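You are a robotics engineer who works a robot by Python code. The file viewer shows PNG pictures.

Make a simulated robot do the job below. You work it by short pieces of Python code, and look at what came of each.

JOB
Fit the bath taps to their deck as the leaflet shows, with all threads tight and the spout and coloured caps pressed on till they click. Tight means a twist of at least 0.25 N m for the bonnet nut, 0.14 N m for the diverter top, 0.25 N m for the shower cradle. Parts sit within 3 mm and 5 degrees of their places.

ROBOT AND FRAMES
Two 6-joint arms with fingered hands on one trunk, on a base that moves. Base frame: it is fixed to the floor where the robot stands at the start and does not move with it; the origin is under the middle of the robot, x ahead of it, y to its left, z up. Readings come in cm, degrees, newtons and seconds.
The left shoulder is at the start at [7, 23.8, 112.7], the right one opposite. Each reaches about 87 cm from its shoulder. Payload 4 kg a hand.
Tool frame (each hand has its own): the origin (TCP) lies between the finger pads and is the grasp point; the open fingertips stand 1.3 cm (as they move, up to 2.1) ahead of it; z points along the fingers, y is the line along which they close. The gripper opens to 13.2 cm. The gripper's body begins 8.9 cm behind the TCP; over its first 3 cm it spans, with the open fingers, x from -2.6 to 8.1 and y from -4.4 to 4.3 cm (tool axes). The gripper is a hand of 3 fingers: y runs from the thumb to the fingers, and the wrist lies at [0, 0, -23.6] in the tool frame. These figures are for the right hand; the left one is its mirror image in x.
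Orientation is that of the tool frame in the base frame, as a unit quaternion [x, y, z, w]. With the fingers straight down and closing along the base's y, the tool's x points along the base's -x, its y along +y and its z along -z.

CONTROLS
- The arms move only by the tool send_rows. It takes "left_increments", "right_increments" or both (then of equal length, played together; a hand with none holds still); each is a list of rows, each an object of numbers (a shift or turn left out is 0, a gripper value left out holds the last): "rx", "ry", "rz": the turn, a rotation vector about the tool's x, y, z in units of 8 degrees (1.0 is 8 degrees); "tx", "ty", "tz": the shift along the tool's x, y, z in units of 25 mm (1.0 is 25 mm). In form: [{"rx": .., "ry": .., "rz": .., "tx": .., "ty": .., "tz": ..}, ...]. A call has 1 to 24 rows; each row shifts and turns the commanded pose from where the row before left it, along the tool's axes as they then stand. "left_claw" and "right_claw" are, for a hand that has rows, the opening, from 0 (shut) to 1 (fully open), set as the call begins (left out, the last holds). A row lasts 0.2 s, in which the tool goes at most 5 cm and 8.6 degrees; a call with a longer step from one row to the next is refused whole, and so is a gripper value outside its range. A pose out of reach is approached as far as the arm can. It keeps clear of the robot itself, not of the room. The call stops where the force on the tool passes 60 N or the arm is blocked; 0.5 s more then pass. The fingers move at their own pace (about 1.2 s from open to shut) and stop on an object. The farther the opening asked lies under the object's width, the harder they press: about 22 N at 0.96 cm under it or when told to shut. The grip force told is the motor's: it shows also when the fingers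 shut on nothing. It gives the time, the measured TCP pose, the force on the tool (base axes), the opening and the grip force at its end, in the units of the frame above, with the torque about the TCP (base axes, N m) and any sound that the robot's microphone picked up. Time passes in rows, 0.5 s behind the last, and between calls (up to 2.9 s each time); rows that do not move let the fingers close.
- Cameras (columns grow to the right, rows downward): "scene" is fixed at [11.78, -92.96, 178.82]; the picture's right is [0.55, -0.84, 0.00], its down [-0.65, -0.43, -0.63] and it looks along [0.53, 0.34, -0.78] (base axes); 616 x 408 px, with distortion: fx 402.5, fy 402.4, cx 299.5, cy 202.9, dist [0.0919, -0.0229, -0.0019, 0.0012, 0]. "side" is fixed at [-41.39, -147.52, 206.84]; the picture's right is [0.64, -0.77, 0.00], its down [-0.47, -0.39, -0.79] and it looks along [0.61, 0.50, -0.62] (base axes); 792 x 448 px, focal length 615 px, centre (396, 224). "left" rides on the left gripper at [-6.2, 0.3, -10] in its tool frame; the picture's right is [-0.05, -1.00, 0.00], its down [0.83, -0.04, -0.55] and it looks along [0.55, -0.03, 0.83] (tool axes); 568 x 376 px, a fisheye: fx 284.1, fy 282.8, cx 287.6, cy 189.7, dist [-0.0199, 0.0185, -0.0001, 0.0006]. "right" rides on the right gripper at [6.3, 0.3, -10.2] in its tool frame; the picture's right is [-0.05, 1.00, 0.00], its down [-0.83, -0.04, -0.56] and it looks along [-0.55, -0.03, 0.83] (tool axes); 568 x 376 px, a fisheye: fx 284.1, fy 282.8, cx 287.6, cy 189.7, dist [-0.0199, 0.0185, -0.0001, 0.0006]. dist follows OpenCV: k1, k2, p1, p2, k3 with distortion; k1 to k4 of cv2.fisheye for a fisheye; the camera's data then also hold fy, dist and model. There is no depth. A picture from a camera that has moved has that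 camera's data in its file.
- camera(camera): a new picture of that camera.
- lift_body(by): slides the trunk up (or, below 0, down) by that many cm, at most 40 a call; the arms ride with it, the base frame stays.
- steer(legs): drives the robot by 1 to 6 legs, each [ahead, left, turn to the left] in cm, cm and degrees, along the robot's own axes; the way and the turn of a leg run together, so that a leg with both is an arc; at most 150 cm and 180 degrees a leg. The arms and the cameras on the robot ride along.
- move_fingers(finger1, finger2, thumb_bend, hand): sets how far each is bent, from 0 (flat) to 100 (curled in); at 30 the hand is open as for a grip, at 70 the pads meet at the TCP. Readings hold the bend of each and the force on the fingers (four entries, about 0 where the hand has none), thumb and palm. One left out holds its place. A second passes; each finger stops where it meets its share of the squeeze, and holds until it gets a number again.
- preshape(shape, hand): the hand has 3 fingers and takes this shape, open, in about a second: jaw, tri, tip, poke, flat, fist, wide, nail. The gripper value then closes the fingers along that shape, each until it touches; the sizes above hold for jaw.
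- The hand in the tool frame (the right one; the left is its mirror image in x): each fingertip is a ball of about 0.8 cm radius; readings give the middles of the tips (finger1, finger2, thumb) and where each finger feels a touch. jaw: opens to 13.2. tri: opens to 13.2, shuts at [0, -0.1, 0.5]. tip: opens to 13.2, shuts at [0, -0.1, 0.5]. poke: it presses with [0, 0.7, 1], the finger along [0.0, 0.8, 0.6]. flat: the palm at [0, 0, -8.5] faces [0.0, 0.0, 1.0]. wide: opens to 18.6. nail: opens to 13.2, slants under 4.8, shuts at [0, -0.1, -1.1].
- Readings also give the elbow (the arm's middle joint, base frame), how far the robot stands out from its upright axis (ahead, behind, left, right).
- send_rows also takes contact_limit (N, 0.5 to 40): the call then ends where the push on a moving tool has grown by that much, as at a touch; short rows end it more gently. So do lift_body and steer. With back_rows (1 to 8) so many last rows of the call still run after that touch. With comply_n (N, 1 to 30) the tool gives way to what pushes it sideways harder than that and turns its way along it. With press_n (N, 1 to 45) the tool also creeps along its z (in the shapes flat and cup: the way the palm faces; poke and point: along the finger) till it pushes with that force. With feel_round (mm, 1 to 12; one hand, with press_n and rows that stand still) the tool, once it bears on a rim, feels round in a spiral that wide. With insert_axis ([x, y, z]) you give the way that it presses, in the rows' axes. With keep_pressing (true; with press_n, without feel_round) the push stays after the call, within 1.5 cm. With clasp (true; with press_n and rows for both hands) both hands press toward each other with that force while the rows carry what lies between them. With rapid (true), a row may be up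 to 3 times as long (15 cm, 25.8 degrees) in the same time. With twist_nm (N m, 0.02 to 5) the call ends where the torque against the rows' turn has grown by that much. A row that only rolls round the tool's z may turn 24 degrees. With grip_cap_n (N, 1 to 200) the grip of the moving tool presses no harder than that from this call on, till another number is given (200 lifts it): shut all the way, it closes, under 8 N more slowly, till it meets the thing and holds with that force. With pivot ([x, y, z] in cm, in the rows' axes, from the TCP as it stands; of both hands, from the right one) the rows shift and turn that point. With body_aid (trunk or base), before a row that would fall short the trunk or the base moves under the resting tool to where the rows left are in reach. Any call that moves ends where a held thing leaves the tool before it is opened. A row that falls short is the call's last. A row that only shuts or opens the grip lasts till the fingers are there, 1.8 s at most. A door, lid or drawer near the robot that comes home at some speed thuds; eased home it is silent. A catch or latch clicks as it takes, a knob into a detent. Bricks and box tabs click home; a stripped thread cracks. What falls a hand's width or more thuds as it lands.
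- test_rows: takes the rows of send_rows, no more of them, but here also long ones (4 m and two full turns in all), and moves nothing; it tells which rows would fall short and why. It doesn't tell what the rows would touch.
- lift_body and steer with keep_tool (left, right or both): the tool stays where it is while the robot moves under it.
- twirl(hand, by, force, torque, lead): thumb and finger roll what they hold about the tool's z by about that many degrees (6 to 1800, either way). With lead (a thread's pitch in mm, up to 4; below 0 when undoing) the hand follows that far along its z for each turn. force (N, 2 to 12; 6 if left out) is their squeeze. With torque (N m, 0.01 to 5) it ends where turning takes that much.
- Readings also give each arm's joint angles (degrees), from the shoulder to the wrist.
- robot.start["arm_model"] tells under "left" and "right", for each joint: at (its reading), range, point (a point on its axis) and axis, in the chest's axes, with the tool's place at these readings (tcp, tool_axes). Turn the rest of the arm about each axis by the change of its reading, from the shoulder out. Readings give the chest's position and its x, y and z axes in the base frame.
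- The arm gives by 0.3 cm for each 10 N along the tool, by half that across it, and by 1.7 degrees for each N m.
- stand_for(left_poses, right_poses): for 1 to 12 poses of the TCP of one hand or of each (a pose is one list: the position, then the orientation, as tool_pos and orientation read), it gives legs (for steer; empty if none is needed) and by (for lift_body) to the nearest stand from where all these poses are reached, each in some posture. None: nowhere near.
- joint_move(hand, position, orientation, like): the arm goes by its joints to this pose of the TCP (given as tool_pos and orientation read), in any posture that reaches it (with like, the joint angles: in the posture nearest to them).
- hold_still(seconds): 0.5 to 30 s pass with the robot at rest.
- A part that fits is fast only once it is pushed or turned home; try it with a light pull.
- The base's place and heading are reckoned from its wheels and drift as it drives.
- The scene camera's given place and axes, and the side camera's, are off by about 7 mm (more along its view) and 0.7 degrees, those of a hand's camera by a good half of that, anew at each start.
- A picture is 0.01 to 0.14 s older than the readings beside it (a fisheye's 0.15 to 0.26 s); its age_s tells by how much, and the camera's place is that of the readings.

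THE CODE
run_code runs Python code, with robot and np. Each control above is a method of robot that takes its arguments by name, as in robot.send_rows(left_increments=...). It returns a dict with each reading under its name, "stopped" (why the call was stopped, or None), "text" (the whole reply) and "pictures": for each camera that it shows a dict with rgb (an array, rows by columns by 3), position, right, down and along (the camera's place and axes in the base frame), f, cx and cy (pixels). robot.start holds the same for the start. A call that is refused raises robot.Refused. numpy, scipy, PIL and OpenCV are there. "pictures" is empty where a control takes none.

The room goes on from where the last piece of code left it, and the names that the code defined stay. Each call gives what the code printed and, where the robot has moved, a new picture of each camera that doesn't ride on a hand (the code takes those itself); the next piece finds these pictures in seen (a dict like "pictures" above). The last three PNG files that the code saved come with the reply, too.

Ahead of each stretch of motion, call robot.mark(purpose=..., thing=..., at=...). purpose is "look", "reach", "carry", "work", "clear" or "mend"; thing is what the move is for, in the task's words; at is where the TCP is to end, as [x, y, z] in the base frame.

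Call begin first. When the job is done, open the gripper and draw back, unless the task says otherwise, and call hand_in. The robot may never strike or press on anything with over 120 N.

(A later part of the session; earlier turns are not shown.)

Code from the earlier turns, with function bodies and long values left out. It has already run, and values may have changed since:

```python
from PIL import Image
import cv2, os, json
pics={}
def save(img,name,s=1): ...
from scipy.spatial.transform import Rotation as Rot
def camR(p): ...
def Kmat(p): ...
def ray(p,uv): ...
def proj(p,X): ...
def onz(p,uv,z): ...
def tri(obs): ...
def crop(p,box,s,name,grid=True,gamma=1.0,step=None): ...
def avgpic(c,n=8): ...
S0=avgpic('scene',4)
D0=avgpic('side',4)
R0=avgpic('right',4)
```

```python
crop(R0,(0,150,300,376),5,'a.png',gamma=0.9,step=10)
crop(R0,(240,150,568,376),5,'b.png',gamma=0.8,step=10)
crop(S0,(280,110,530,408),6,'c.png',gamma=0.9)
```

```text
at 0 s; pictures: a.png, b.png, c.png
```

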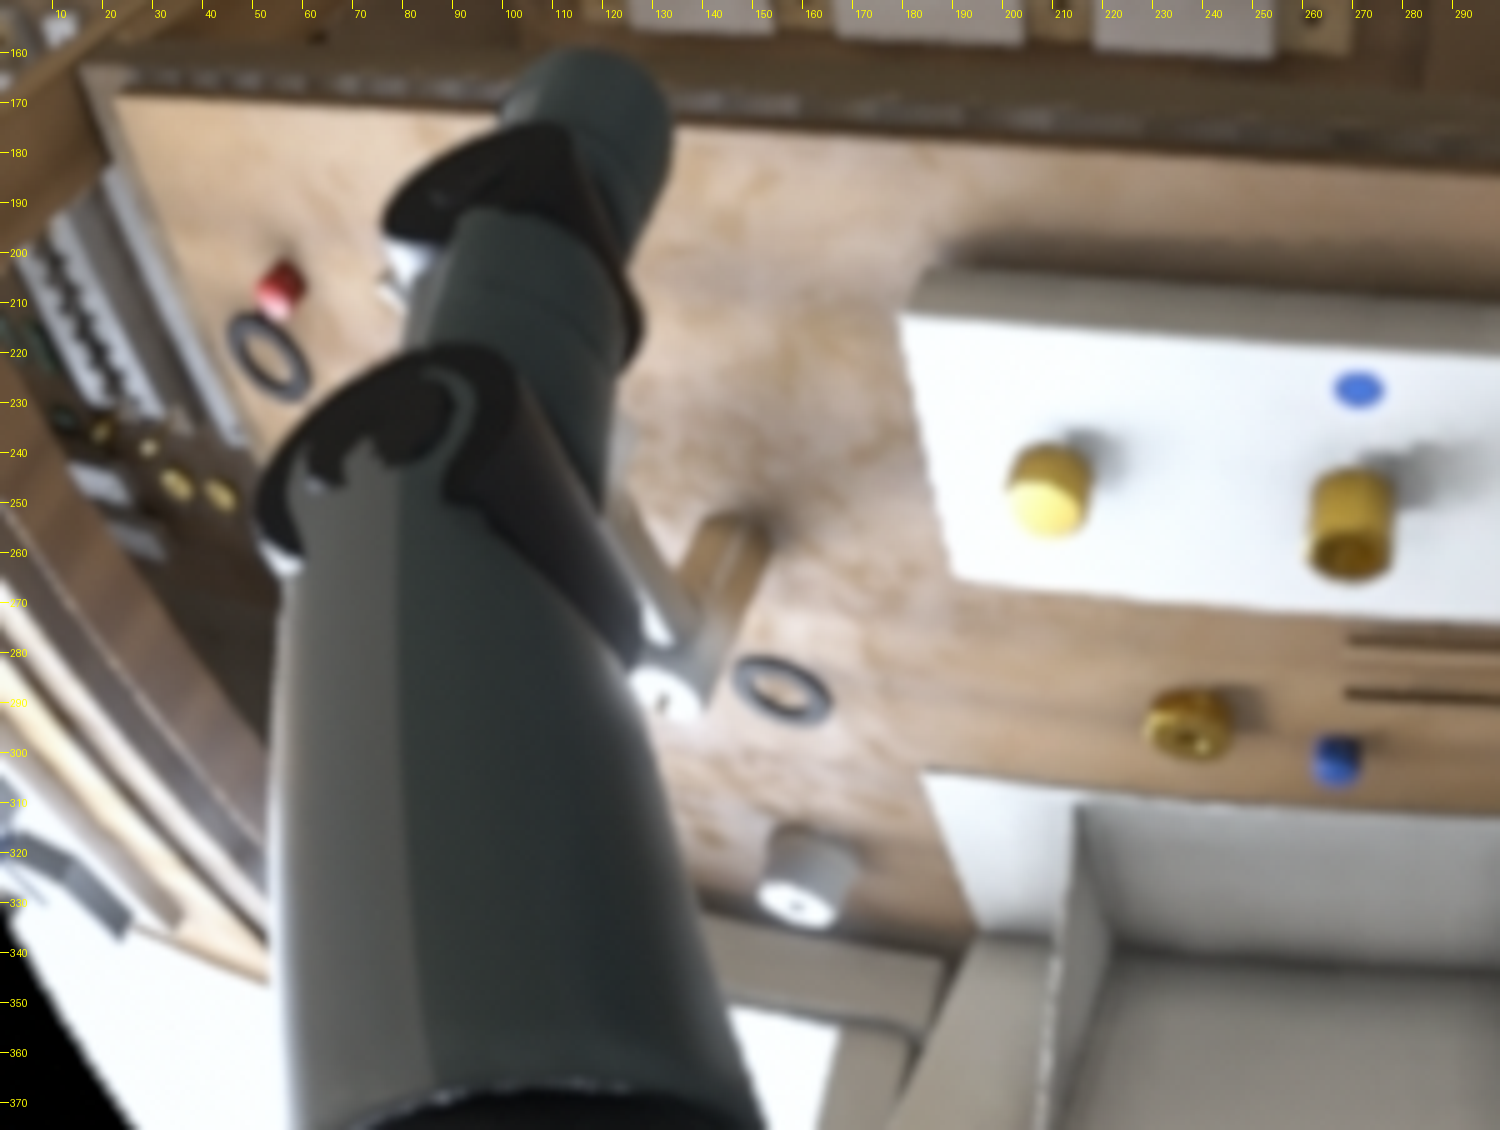

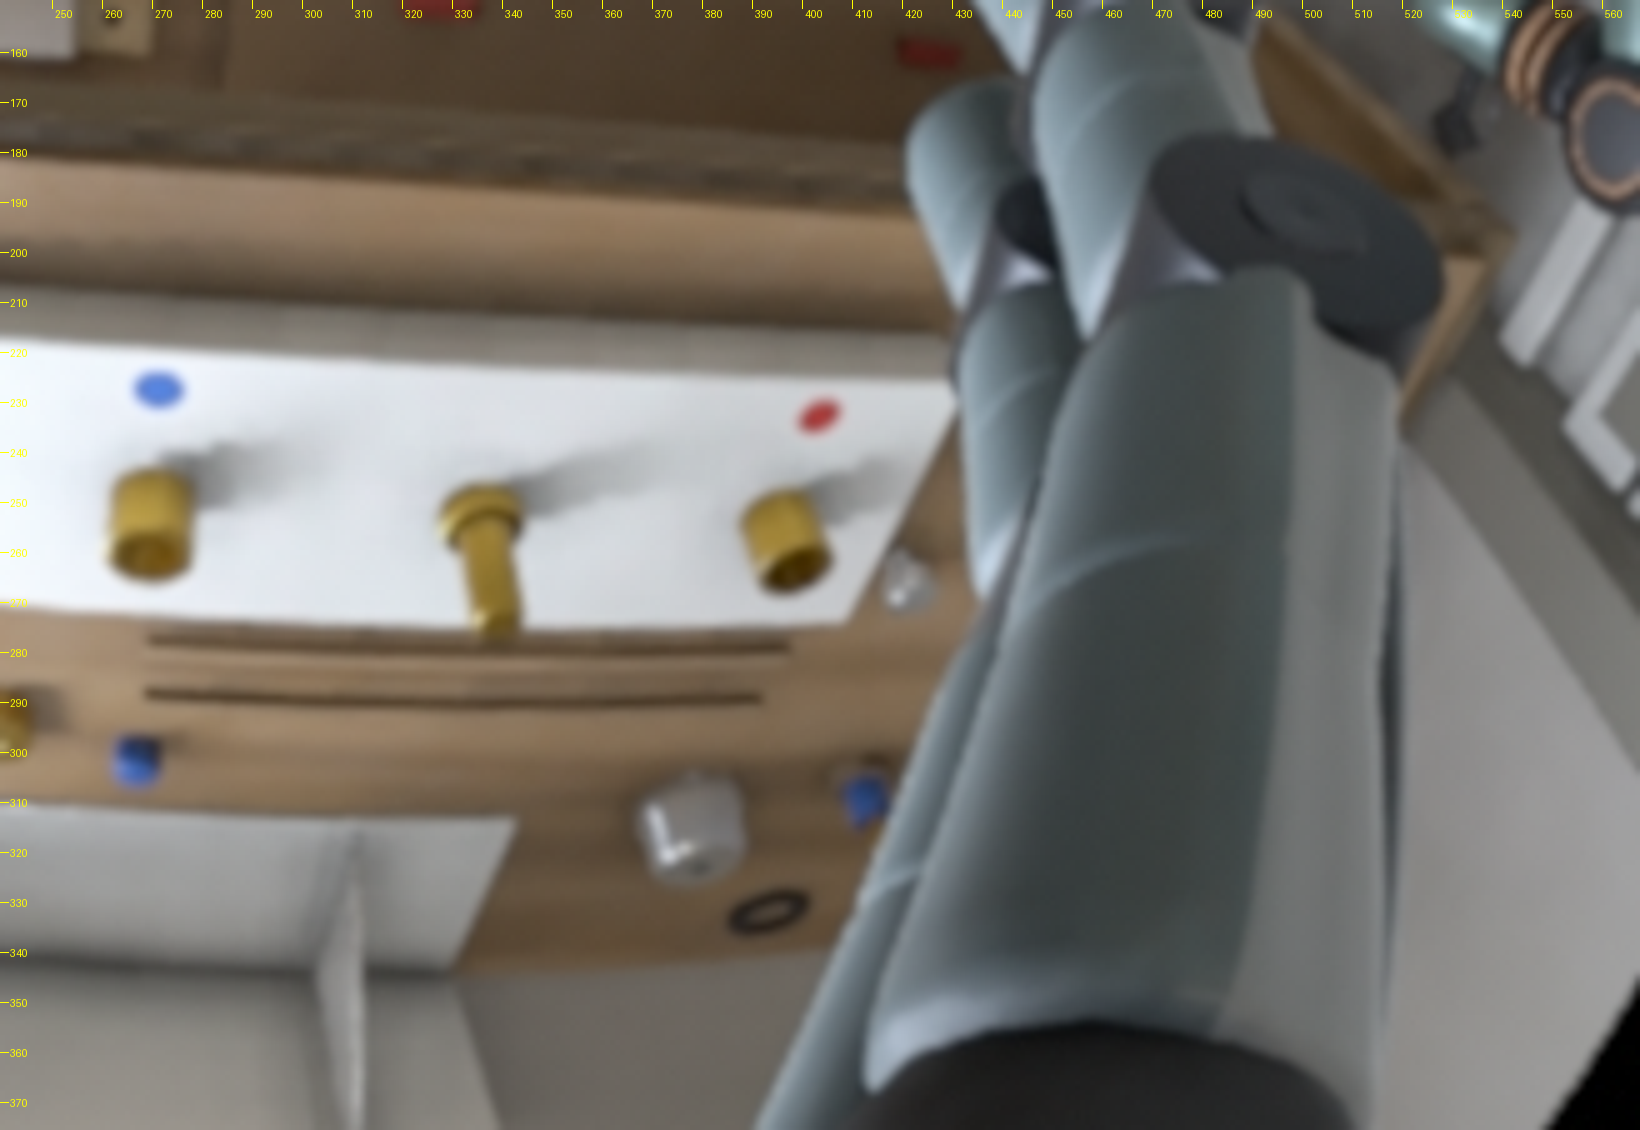

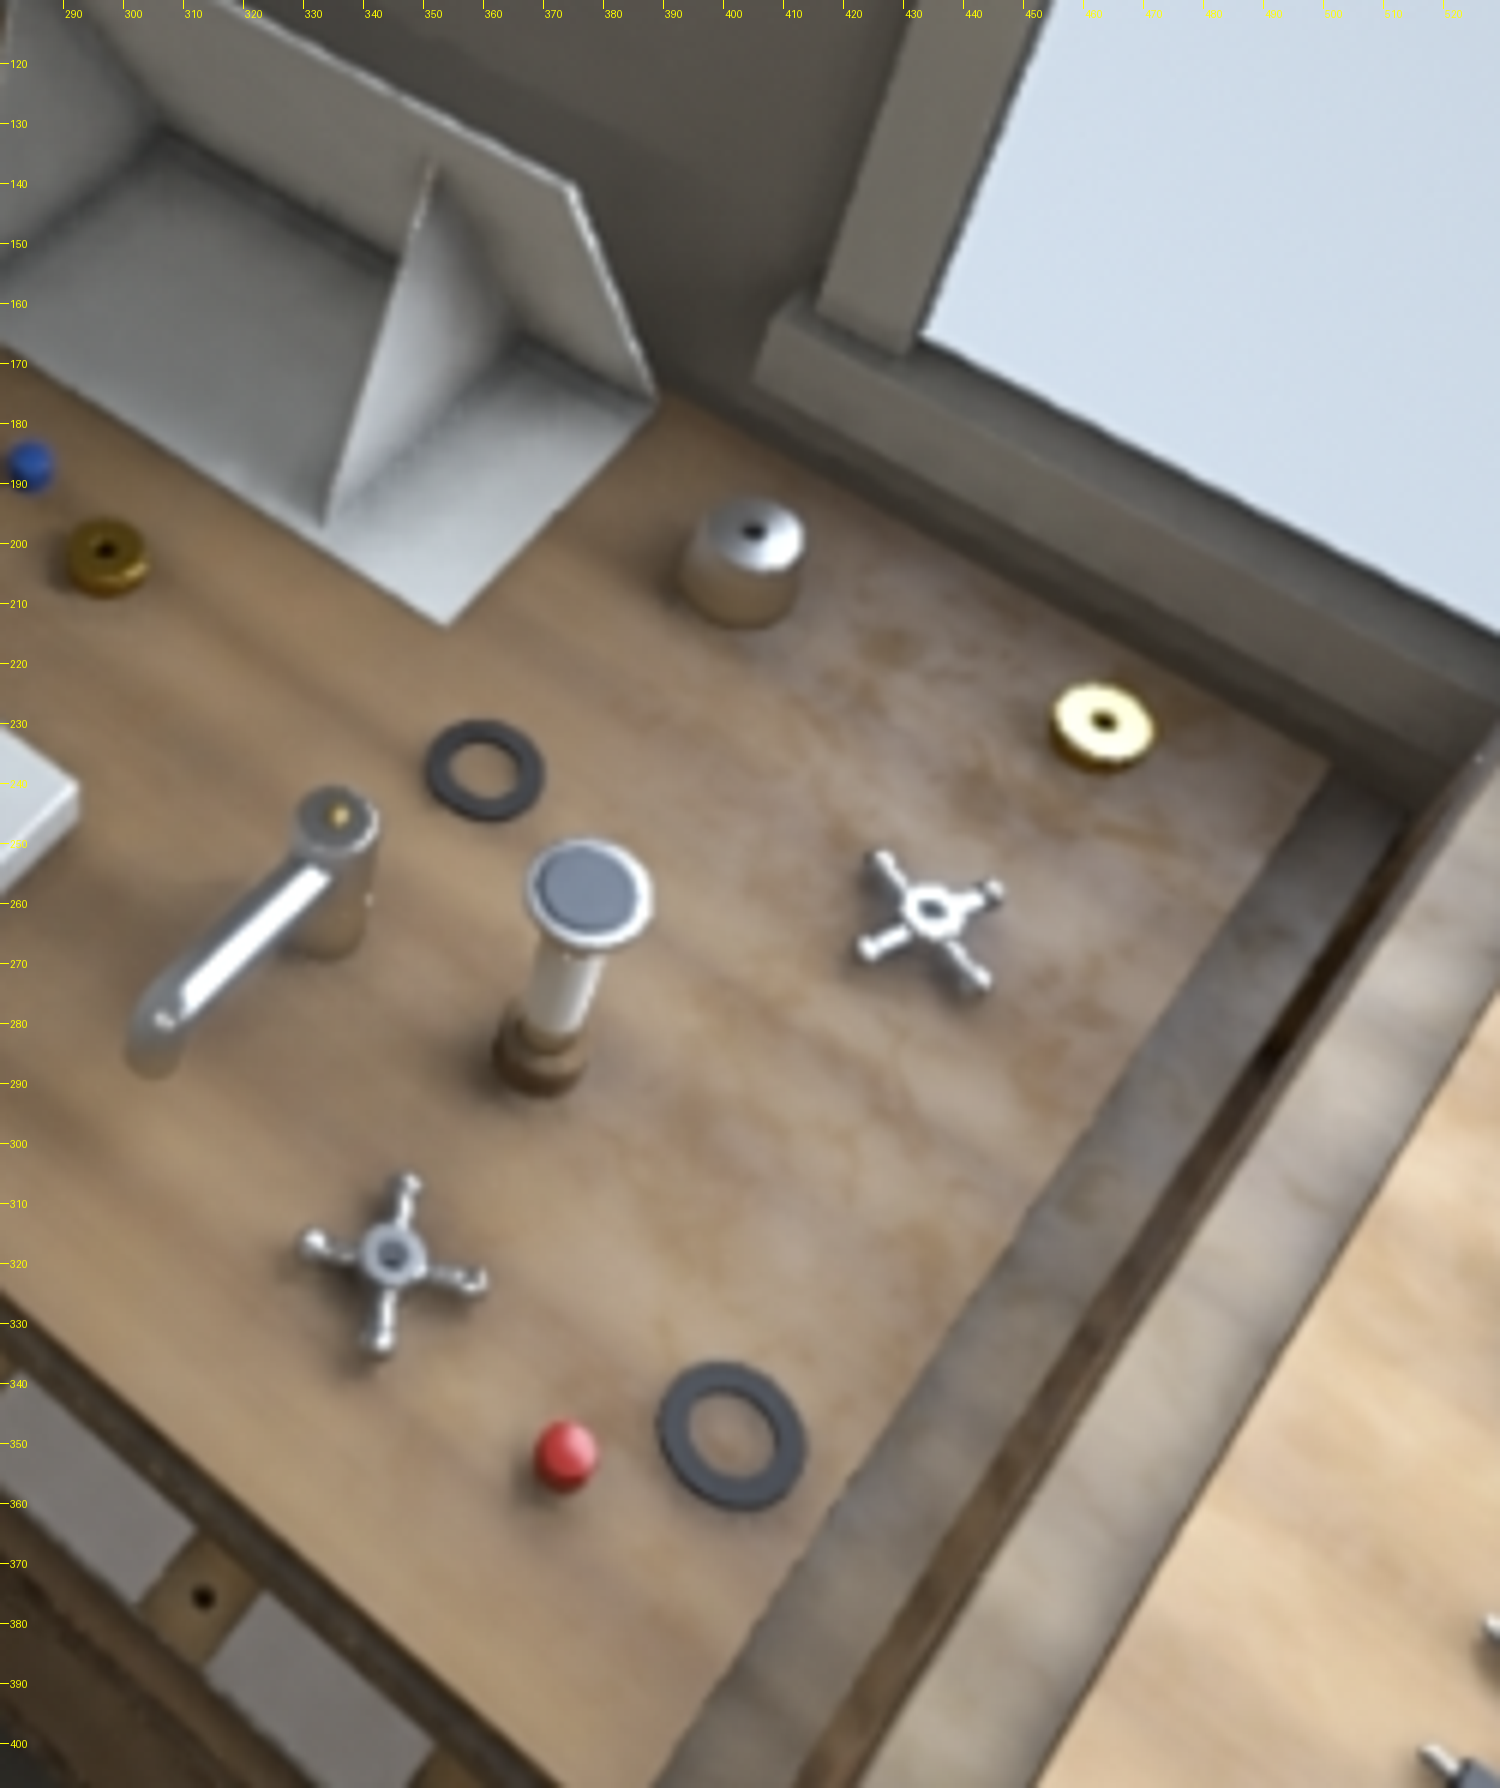

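```python
def cp(x0,y0,s): return lambda X,Y:(x0+X/s-0.5,y0+Y/s-0.5)
d1=cp(220,110,8); d2=cp(360,180,7); s1=cp(100,60,7); s2=cp(280,110,6); r1=cp(0,150,5); r2=cp(240,150,5)
F={
'reddot':dict(S=s1(460,929),D=d1(418,884),R=r2(819,416)),
'bluedot':dict(S=s1(843,1237),D=d1(779,1168),R=r2(159,390)),
'deck_nl':dict(S=s1(340,886),D=d1(302,844),R=r2(966,380)),
'deck_fl':dict(S=s1(597,711),D=d1(578,707),R=r2(848,624)),
'deck_fr':dict(S=s1(1353,1267),D=d1(1303,1231),R=r1(955,577)),
'deck_nr':dict(S=s1(1108,1503),D=d1(1018,1409),R=r1(898,314)),
'stand_nl':dict(S=s1(1072,627),D=d1(1092,675),R=r2(517,818)),
'stand_nr':dict(S=s2(446,628),D=d2(592,498),R=r1(920,771)),
'stand_fr':dict(S=s2(657,403),D=d2(864,312),R=r1(978,932)),
'stand_tl':dict(S=s1(1087,114),D=d1(1145,114)),
'washerA':dict(S=s1(984,321),D=d1(1037,387),R=r2(768,912)),
'washerB':dict(S=s1(307,643),D=d1(282,644)),
'washerC':dict(S=s2(485,770),R=r1(783,691)),
'washerD':dict(S=s2(731,1436),R=r1(270,356)),
'nut1':dict(S=s1(1384,991),D=d1(1378,1006),R=r1(1186,736)),
'nut2':dict(S=s2(1104,721),D=d2(1285,614)),
'shroudR':dict(S=s2(754,531),D=d2(930,406),R=r1(797,906)),
'shroudL':dict(S=s1(916,483),D=d1(940,517),R=r2(697,866)),
'spouttop':dict(S=s2(340,815),D=d2(416,570),R=r1(662,708)),
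'hot':dict(S=s1(544,813),D=d1(518,773),R=r2(795,573)),
'cold':dict(S=s1(932,1112),D=d1(884,1048),R=r2(151,557)),
'stub4':dict(S=s1(1135,1277),D=d1(1071,1208),R=r1(1047,508)),
'spig':dict(S=s1(720,920),D=d1(690,860),R=r2(497,626)),
'handleN':dict(S=s2(393,1254),D=d2(421,998)),
'handleF':dict(S=s2(932,909),D=d2(1057,761)),
'handset':dict(S=s2(588,889),D=d2(636,615)),
'cradle':dict(S=s1(395,385),D=d1(404,400)),
'redcap':dict(S=s2(566,1456),D=d2(572,1185),R=r1(280,289)),
'bluecap':dict(S=s1(1294,893),D=d1(1298,922),R=r2(137,761)),
'divtop':dict(S=s1(542,702),D=d1(521,700),R=r2(907,583)),
'redcart':dict(S=s1(596,266),D=d1(630,293)),
'bluecart':dict(S=s1(733,356),D=d1(762,376)),
'tab_fl':dict(S=s1(783,86),D=d1(847,161)),
}
CAM=dict(S=S0,D=D0,R=R0)
for k,v in F.items():
    X,e=tri([(CAM[c],uv) for c,uv in v.items()])
    print(k,X,e)
```

```text
reddot [ 54.95 -16.1   85.22] [array([-0.7,  3.7]), array([ 2.3, -0.8]), array([4.1, 2.4])]
bluedot [ 51.27 -40.35  85.95] [array([-1.5,  3.7]), array([ 1.7, -1. ]), array([2.6, 3.2])]
deck_nl [54.38 -9.47 84.42] [array([-0.2,  3.5]), array([ 2.3, -0.9]), array([4.4, 1.7])]
deck_fl [ 68.02 -11.52  84.94] [array([-0.7,  3.4]), array([ 2.5, -1.2]), array([3.2, 1.2])]
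deck_fr [ 61.24 -57.68  85.7 ] [array([-1.8,  3.4]), array([ 1.7, -0.7]), array([1.7, 3.1])]
deck_nr [ 47.7  -55.92  85.66] [array([-1.9,  3.7]), array([ 1.6, -1. ]), array([1.9, 3.2])]
stand_nl [ 85.95 -24.66  82.72] [array([-1.3,  3.8]), array([ 2.5, -1. ]), array([2.5, 2.3])]
stand_nr [ 80.46 -66.49  82.9 ] [array([-1.9,  3.2]), array([ 2. , -0.8]), array([1.2, 2.2])]
stand_fr [ 98.89 -68.82  83.52] [array([-2.3,  3.9]), array([ 2.4, -0.9]), array([1.2, 2.5])]
stand_tl [ 94.84 -20.83 105.4 ] [array([-2.9,  1.8]), array([ 2.7, -1.4])]
washerA [102.07  -6.51  82.6 ] [array([-1.1,  3.7]), array([ 2.8, -1. ]), array([2.6, 1.7])]
washerB [71.26 15.02 74.06] [array([-0.6, -0.2]), array([0.5, 0.2])]
washerC [ 74.73 -72.37  82.49] [array([0. , 2.9]), array([1.5, 2.9])]
washerD [ 52.36 -94.62  82.48] [array([-0.6,  2.9]), array([0.9, 2.5])]
nut1 [ 74.27 -50.49  84.43] [array([-1.7,  3.6]), array([ 1.9, -0.3]), array([2.1, 3.5])]
nut2 [ 90.88 -94.79  85.46] [array([-2.2,  1.9]), array([ 2. , -1.8])]
shroudR [ 90.75 -77.15  87.07] [array([-2.4,  3.3]), array([ 2.2, -0.3]), array([1. , 2.6])]
shroudL [ 86.68 -15.19  86.58] [array([-1.,  4.]), array([ 2.7, -0.9]), array([3.3, 2.3])]
spouttop [ 62.72 -69.99  92.36] [array([-2. ,  2.6]), array([ 1.6, -0. ]), array([1.1, 2.8])]
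hot [ 60.22 -16.82  88.23] [array([-0.7,  3.6]), array([ 2.4, -0.9]), array([3.9, 2.1])]
cold [ 56.55 -40.97  88.72] [array([-1.4,  3.6]), array([ 1.8, -0.9]), array([2.6, 3.2])]
stub4 [ 55.16 -51.76  87.66] [array([-1.8,  3.8]), array([ 1.8, -0.7]), array([2.2, 3.6])]
spig [ 58.25 -29.12  91.01] [array([-1. ,  3.8]), array([ 2.1, -1.2]), array([3.3, 2.4])]
handleN [ 50.89 -79.85  84.31] [array([-2.2,  0.9]), array([ 2.1, -0.7])]
handleF [ 77.37 -91.97  85.06] [array([-2.3,  1.7]), array([ 2.1, -1.5])]
handset [ 62.93 -80.61  96.36] [array([-2.6,  1.5]), array([ 2.3, -1.3])]
cradle [87.56 24.63 75.82] [array([-0.7, -0.2]), array([0.6, 0.3])]
redcap [ 47.47 -89.38  83.55] [array([-2.2,  2.9]), array([ 1.5, -0.4]), array([0.7, 2.4])]
bluecap [ 77.23 -43.81  83.7 ] [array([-1.4,  3.7]), array([ 2. , -0.8]), array([2.1, 2.8])]
divtop [67.95 -7.8  83.4 ] [array([-0.5,  3.6]), array([ 2.5, -0.6]), array([4. , 2.1])]
redcart [100.31  21.33  77.39] [array([-1.2, -0.2]), array([1.2, 0.3])]
bluecart [95.13  5.74 81.16] [array([-1.8, -0. ]), array([1.7, 0.1])]
tab_fl [132.2   38.1   65.42] [array([-2. ,  0.2]), array([ 2. , -0.1])]
at 0 s; pictures: none, as the robot has not moved
```

```python
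from scipy.optimize import least_squares
def adj(p,x):
    q=dict(p); R=Rot.from_rotvec(np.radians(x[3:6])).as_matrix()
    q['position']=np.array(p['position'])+x[:3]
    for k in('right','down','along'): q[k]=R@np.array(p[k])
    return q
keys=list(F.keys())
flat=['stand_nl','stand_nr','washerA','washerB','washerC','washerD','tab_fl']
deck=['reddot','bluedot','deck_nl','deck_fl','deck_fr','deck_nr']
X0=np.array([tri([(CAM[c],uv) for c,uv in F[k].items()])[0] for k in keys])
def res(x):
    C={c:adj(CAM[c],x[6*i:6*i+6]) for i,c in enumerate('SDR')}
    X=x[20:].reshape(-1,3); r=[]
    for k,P in zip(keys,X):
        for c,uv in F[k].items(): r+=list((proj(C[c],P)-uv)/0.4)
        if k in flat: r.append((P[2]-x[18])/0.15)
        if k in deck: r.append((P[2]-x[19])/0.03)
    for i,s in enumerate([1,1,0.55]): r+=list(x[6*i:6*i+3]/(0.5*s))+list(x[6*i+3:6*i+6]/(0.45*s))
    return np.array(r)
sol=least_squares(res,np.r_[np.zeros(18),82.5,85.5,X0.ravel()],loss='soft_l1')
x=sol.x; print(x[:18].reshape(3,6),x[18:20],np.sqrt(np.mean(sol.fun**2)))
P0=dict(zip(keys,x[20:].reshape(-1,3)))
for k in keys: print(k,P0[k])
Sx,Dx,Rx=x[:6],x[6:12],x[12:18]
S1,D1,R1=adj(S0,Sx),adj(D0,Dx),adj(R0,Rx)
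ZT=x[18]-0.2
def ortho(p,x0,x1,y0,y1,z,s=10,name=None,gamma=0.8,step=5):
    from PIL import ImageDraw
    xs=np.arange(x1,x0,-1/s); ys=np.arange(y1,y0,-1/s)
    G=np.stack(list(np.meshgrid(xs,ys,indexing='ij'))+[np.full((len(xs),len(ys)),z)],-1)
    uv=proj(p,G).astype(np.float32)
    a=cv2.remap(np.asarray(p['rgb']).astype(np.float32),uv[...,0],uv[...,1],cv2.INTER_CUBIC)
    a=255*(a.clip(0,255)/255)**gamma
    im=Image.fromarray(a.astype(np.uint8)); d=ImageDraw.Draw(im)
    for X in np.arange(np.ceil(x0/step)*step,x1,step):
        d.line([(0,(x1-X)*s),(8,(x1-X)*s)],fill=(255,255,0)); d.text((10,(x1-X)*s-5),'%g'%X,fill=(255,255,0))
    for Y in np.arange(np.ceil(y0/step)*step,y1,step):
        d.line([((y1-Y)*s,0),((y1-Y)*s,8)],fill=(255,255,0)); d.text(((y1-Y)*s+2,8),'%g'%Y,fill=(255,255,0))
    if name: im.save(name)
    return im
ortho(S1,30,125,-115,30,ZT,10,'a.png')
ortho(pics['left'],-40,70,-60,60,0,8,'b.png',gamma=0.6)
```

```text
[[ 0.13  0.31 -0.73 -0.49  0.52  0.17]
 [-0.17 -0.17  0.13 -0.1   0.07 -0.31]
 [ 0.01 -0.03  0.09 -0.06 -0.08  0.05]] [82.44 85.27] 0.43897617113294946
reddot [ 54.33 -17.09  85.28]
bluedot [ 51.26 -40.81  85.28]
deck_nl [ 53.2  -11.21  85.27]
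deck_fl [ 67.05 -12.79  85.27]
deck_fr [ 61.09 -58.18  85.27]
deck_nr [ 47.54 -56.44  85.27]
stand_nl [ 85.4  -25.38  82.44]
stand_nr [ 80.3  -66.97  82.42]
stand_fr [ 98.73 -69.29  83.  ]
stand_tl [ 89.3  -26.19 108.68]
washerA [101.06  -7.59  82.47]
washerB [64.39  3.73 82.45]
washerC [ 73.89 -72.53  82.46]
washerD [ 51.89 -94.83  82.42]
nut1 [ 74.06 -51.01  83.95]
nut2 [ 90.98 -95.32  84.21]
shroudR [ 90.61 -77.62  86.58]
shroudL [ 85.85 -16.14  86.46]
spouttop [ 62.61 -70.45  91.99]
hot [ 59.5  -17.85  88.33]
cold [ 56.39 -41.46  88.3 ]
stub4 [ 55.01 -52.27  87.2 ]
spig [ 57.9  -29.74  90.79]
handleN [ 49.94 -80.78  84.82]
handleF [ 77.01 -92.58  84.37]
handset [ 62.26 -81.32  96.21]
cradle [76.72  8.76 87.08]
redcap [ 47.3  -89.93  83.24]
bluecap [ 76.97 -44.33  83.26]
divtop [66.87 -9.23 83.74]
redcart [86.56  3.95 90.01]
bluecart [84.56 -6.78 90.75]
tab_fl [110.91  14.73  82.44]
at 0 s; pictures: a.png, b.png
```

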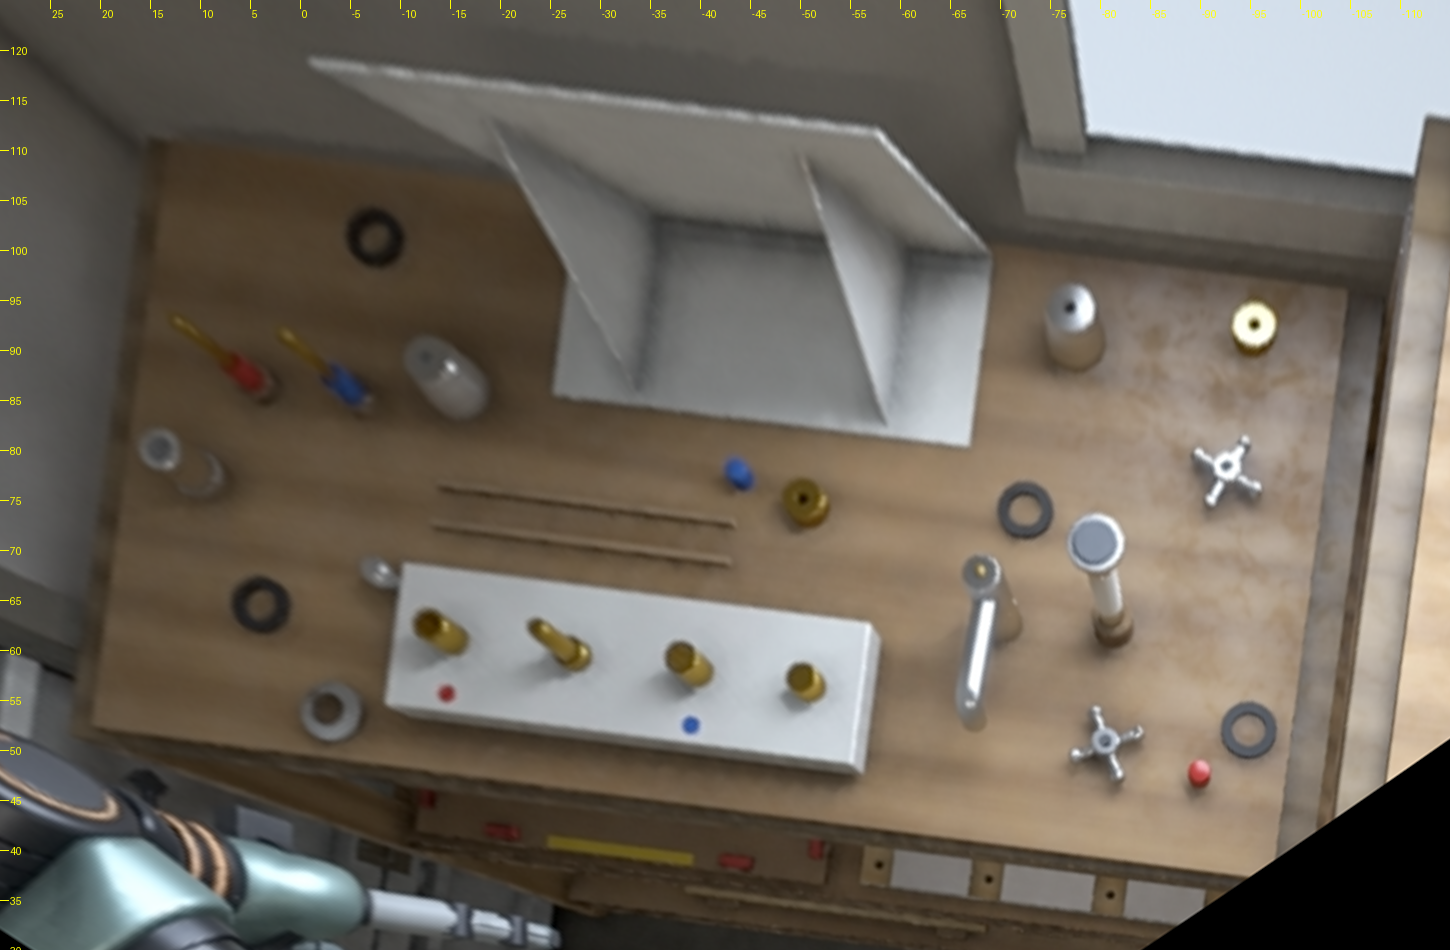

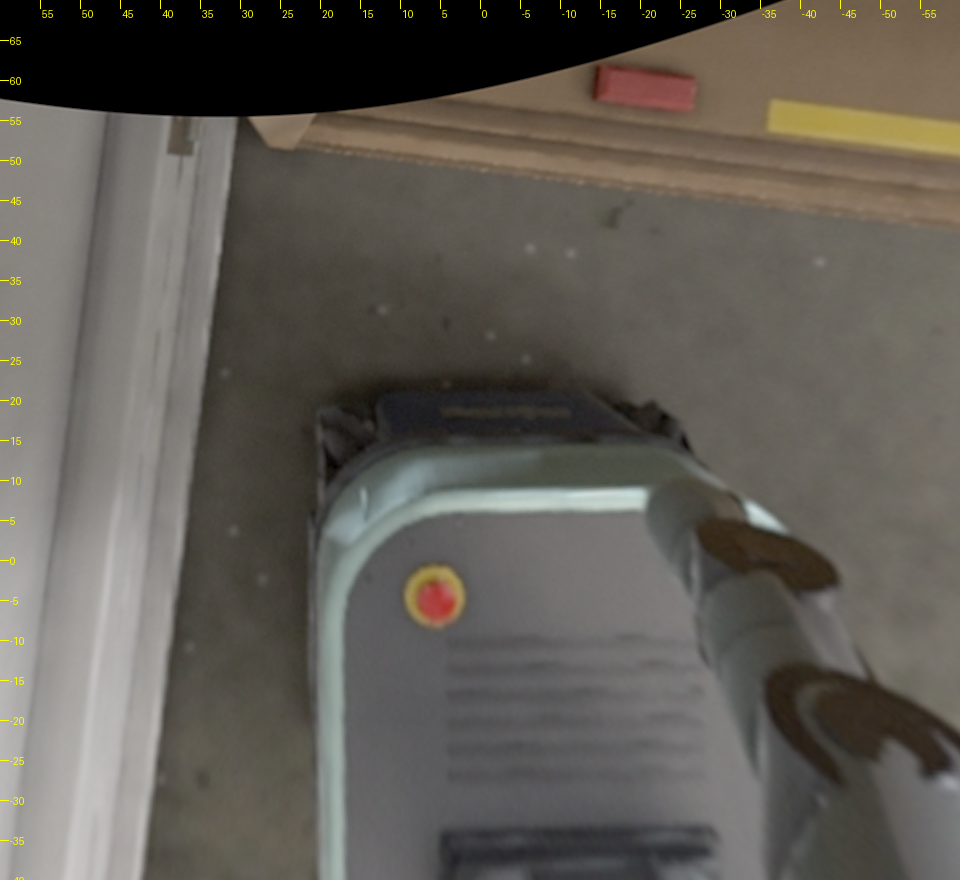

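```python
TH=np.radians(-7.3)
def Rz(a): return Rot.from_euler('z',a,degrees=True).as_matrix()
RB=Rz(-7.3)
toB=lambda P: np.array(P,float)@RB
frB=lambda P: np.array(P,float)@RB.T
for k in keys: print(k,toB(P0[k]),end='; ')
print()
AM=robot.start['arm_model']
def rotm(ax,a):
    x,y,z=ax; c=np.cos(a); s=np.sin(a); C=1-c
    return np.array([[c+x*x*C,x*y*C-z*s,x*z*C+y*s],[y*x*C+z*s,c+y*y*C,y*z*C-x*s],[z*x*C-y*s,z*y*C+x*s,c+z*z*C]])
JI=[0,1,3,4,5,6]
def fk(h,q,full=False):
    m=AM[h]; R=np.eye(3); t=np.zeros(3); pts=[]; axs=[]
    for i in JI:
        a=np.array(m['axis'][i]); a=a/np.linalg.norm(a); p=np.array(m['point'][i])
        pts.append(R@p+t); axs.append(R@a)
        Ri=rotm(a,np.radians(q[i]-m['at'][i]))
        t=R@(p-Ri@p)+t; R=R@Ri
    P=R@np.array(m['tcp'])+t; Rt=R@np.array(m['tool_axes']).T
    return (P,Rt,np.array(pts),np.array(axs)) if full else (P,Rt)
def ik(h,P,R,q0,it=60):
    q=np.array(q0,float); lo,hi=np.array(AM[h]['range']).T
    for _ in range(it):
        p,Rt,pts,axs=fk(h,q,True)
        e=np.r_[P-p,20*Rot.from_matrix(R@Rt.T).as_rotvec()]
        if np.linalg.norm(e)<0.01: break
        J=np.r_[np.cross(axs,p-pts).T,20*axs.T]
        dq=np.degrees(np.linalg.solve(J.T@J+0.5*np.eye(6),J.T@e))
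        dq*=min(1,20/np.abs(dq).max())
        q[JI]+=dq; q=np.clip(q,lo,hi)
    return q,np.linalg.norm(e)
for q in ([0,0,0,0,0,0,0],[0,0,0,90,0,-90,90],[0,0,0,90,0,-90,-90],[0,0,0,90,0,-90,0]):
    for h in('left','right'):
        P,R,pts,axs=fk(h,q,True); print(h,q,P,'x',R[:,0],'z',R[:,2],'elb',pts[2],'wr',pts[4])
# neighbour table and window sill
print('tab2 corner side', [toB(onz(D1,d2(668,1265),z)) for z in (95,100,105,110)])
print(tri([(S1,(1648/3,625/3)),(D1,(606,242))]), toB(tri([(S1,(1648/3,625/3)),(D1,(606,242))])[0]))
print('sill', toB(tri([(S1,s2(768,320)),(D1,d2(980,212))])[0]), toB(tri([(S1,s2(752,378)),(D1,d2(975,282))])[0]))
for z in (85,90,95): print('win',toB(onz(S1,s2(920,333),z)),toB(onz(D1,d2(1142,236),z)))
print('corner', toB(onz(S1,s1(755,85),82.4)), toB(onz(D1,d1(812,165),82.4)))
print('wall floor L',toB([45,32,0]),toB([-35,42,0]))
save(D0['rgb'],'a.png',2)
```

```text
reddot [ 56.07 -10.05  85.28]; bluedot [ 56.03 -33.96  85.28]; deck_nl [54.2  -4.36 85.27]; deck_fl [68.13 -4.16 85.27]; deck_fr [ 67.99 -49.95  85.27]; deck_nr [ 54.33 -49.94  85.27]; stand_nl [ 87.93 -14.32  82.44]; stand_nr [ 88.16 -56.22  82.42]; stand_fr [106.74 -56.18  83.  ]; stand_tl [ 91.9  -14.63 108.68]; washerA [101.2    5.31  82.47]; washerB [63.39 11.88 82.45]; washerC [ 82.51 -62.55  82.46]; washerD [ 63.51 -87.47  82.42]; nut1 [ 79.94 -41.19  83.95]; nut2 [102.36 -82.98  84.21]; shroudR [ 99.74 -65.48  86.58]; shroudL [87.21 -5.1  86.46]; spouttop [ 71.05 -61.92  91.99]; hot [ 61.29 -10.14  88.33]; cold [ 61.2  -33.96  88.3 ]; stub4 [ 61.21 -44.86  87.2 ]; spig [ 61.21 -22.14  90.79]; handleN [ 59.79 -73.78  84.82]; handleF [ 88.14 -82.04  84.37]; handset [ 72.09 -72.75  96.21]; cradle [74.99 18.44 87.08]; redcap [ 58.34 -83.19  83.24]; bluecap [ 81.98 -34.19  83.26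]; divtop [67.5  -0.66 83.74]; redcart [85.36 14.91 90.01]; bluecart [84.73  4.01 90.75]; tab_fl [108.14  28.7   82.44]; 
left [0, 0, 0, 0, 0, 0, 0] [  6.96  23.79 -87.2 ] x [ 0.  1. -0.] z [ 0. -0. -1.] elb [  9.88  23.84 -32.02] wr [  6.93  23.82 -63.57]
right [0, 0, 0, 0, 0, 0, 0] [  6.95 -23.75 -87.15] x [ 0.  1. -0.] z [ 0. -0. -1.] elb [  9.88 -23.7  -31.97] wr [  6.92 -23.73 -63.51]
left [0, 0, 0, 90, 0, -90, 90] [ 41.46  23.82 -58.6 ] x [-1.  0. -0.] z [ 0. -0. -1.] elb [  9.88  23.84 -32.02] wr [ 41.43  23.84 -34.97]
right [0, 0, 0, 90, 0, -90, 90] [ 41.44 -23.73 -58.57] x [ 1. -0.  0.] z [ 0. -0. -1.] elb [  9.88 -23.7  -31.97] wr [ 41.42 -23.71 -34.93]
left [0, 0, 0, 90, 0, -90, -90] [ 41.45  23.81 -58.6 ] x [ 1. -0.  0.] z [ 0. -0. -1.] elb [  9.88  23.84 -32.02] wr [ 41.43  23.84 -34.97]
right [0, 0, 0, 90, 0, -90, -90] [ 41.45 -23.72 -58.57] x [-1.  0. -0.] z [ 0. -0. -1.] elb [  9.88 -23.7  -31.97] wr [ 41.42 -23.71 -34.93]
left [0, 0, 0, 90, 0, -90, 0] [ 41.46  23.81 -58.6 ] x [ 0.  1. -0.] z [ 0. -0. -1.] elb [  9.88  23.84 -32.02] wr [ 41.43  23.84 -34.97]
right [0, 0, 0, 90, 0, -90, 0] [ 41.45 -23.73 -58.57] x [ 0.  1. -0.] z [ 0. -0. -1.] elb [  9.88 -23.7  -31.97] wr [ 41.42 -23.71 -34.93]
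tab2 corner side [array([ 50.49, -94.19,  95.  ]), array([ 47.24, -96.76, 100.  ]), array([ 43.98, -99.33, 105.  ]), array([  40.72, -101.9 ,  110.  ])]
(array([  96.61, -109.56,   97.98]), [array([-0.3,  0.3]), array([ 0.3, -0.3])]) [109.75 -96.4   97.98]
sill [110.8  -59.08  88.14] [110.7  -59.29  84.14]
win [118.13 -64.46  85.  ] [118.36 -63.04  85.  ]
win [113.06 -65.86  90.  ] [112.59 -66.68  90.  ]
win [107.98 -67.25  95.  ] [106.82 -70.32  95.  ]
corner [107.22  30.04  82.4 ] [106.59  29.62  82.4 ]
wall floor L [40.57 37.46  0.  ] [-40.05  37.21   0.  ]
at 0 s; pictures: a.png
```

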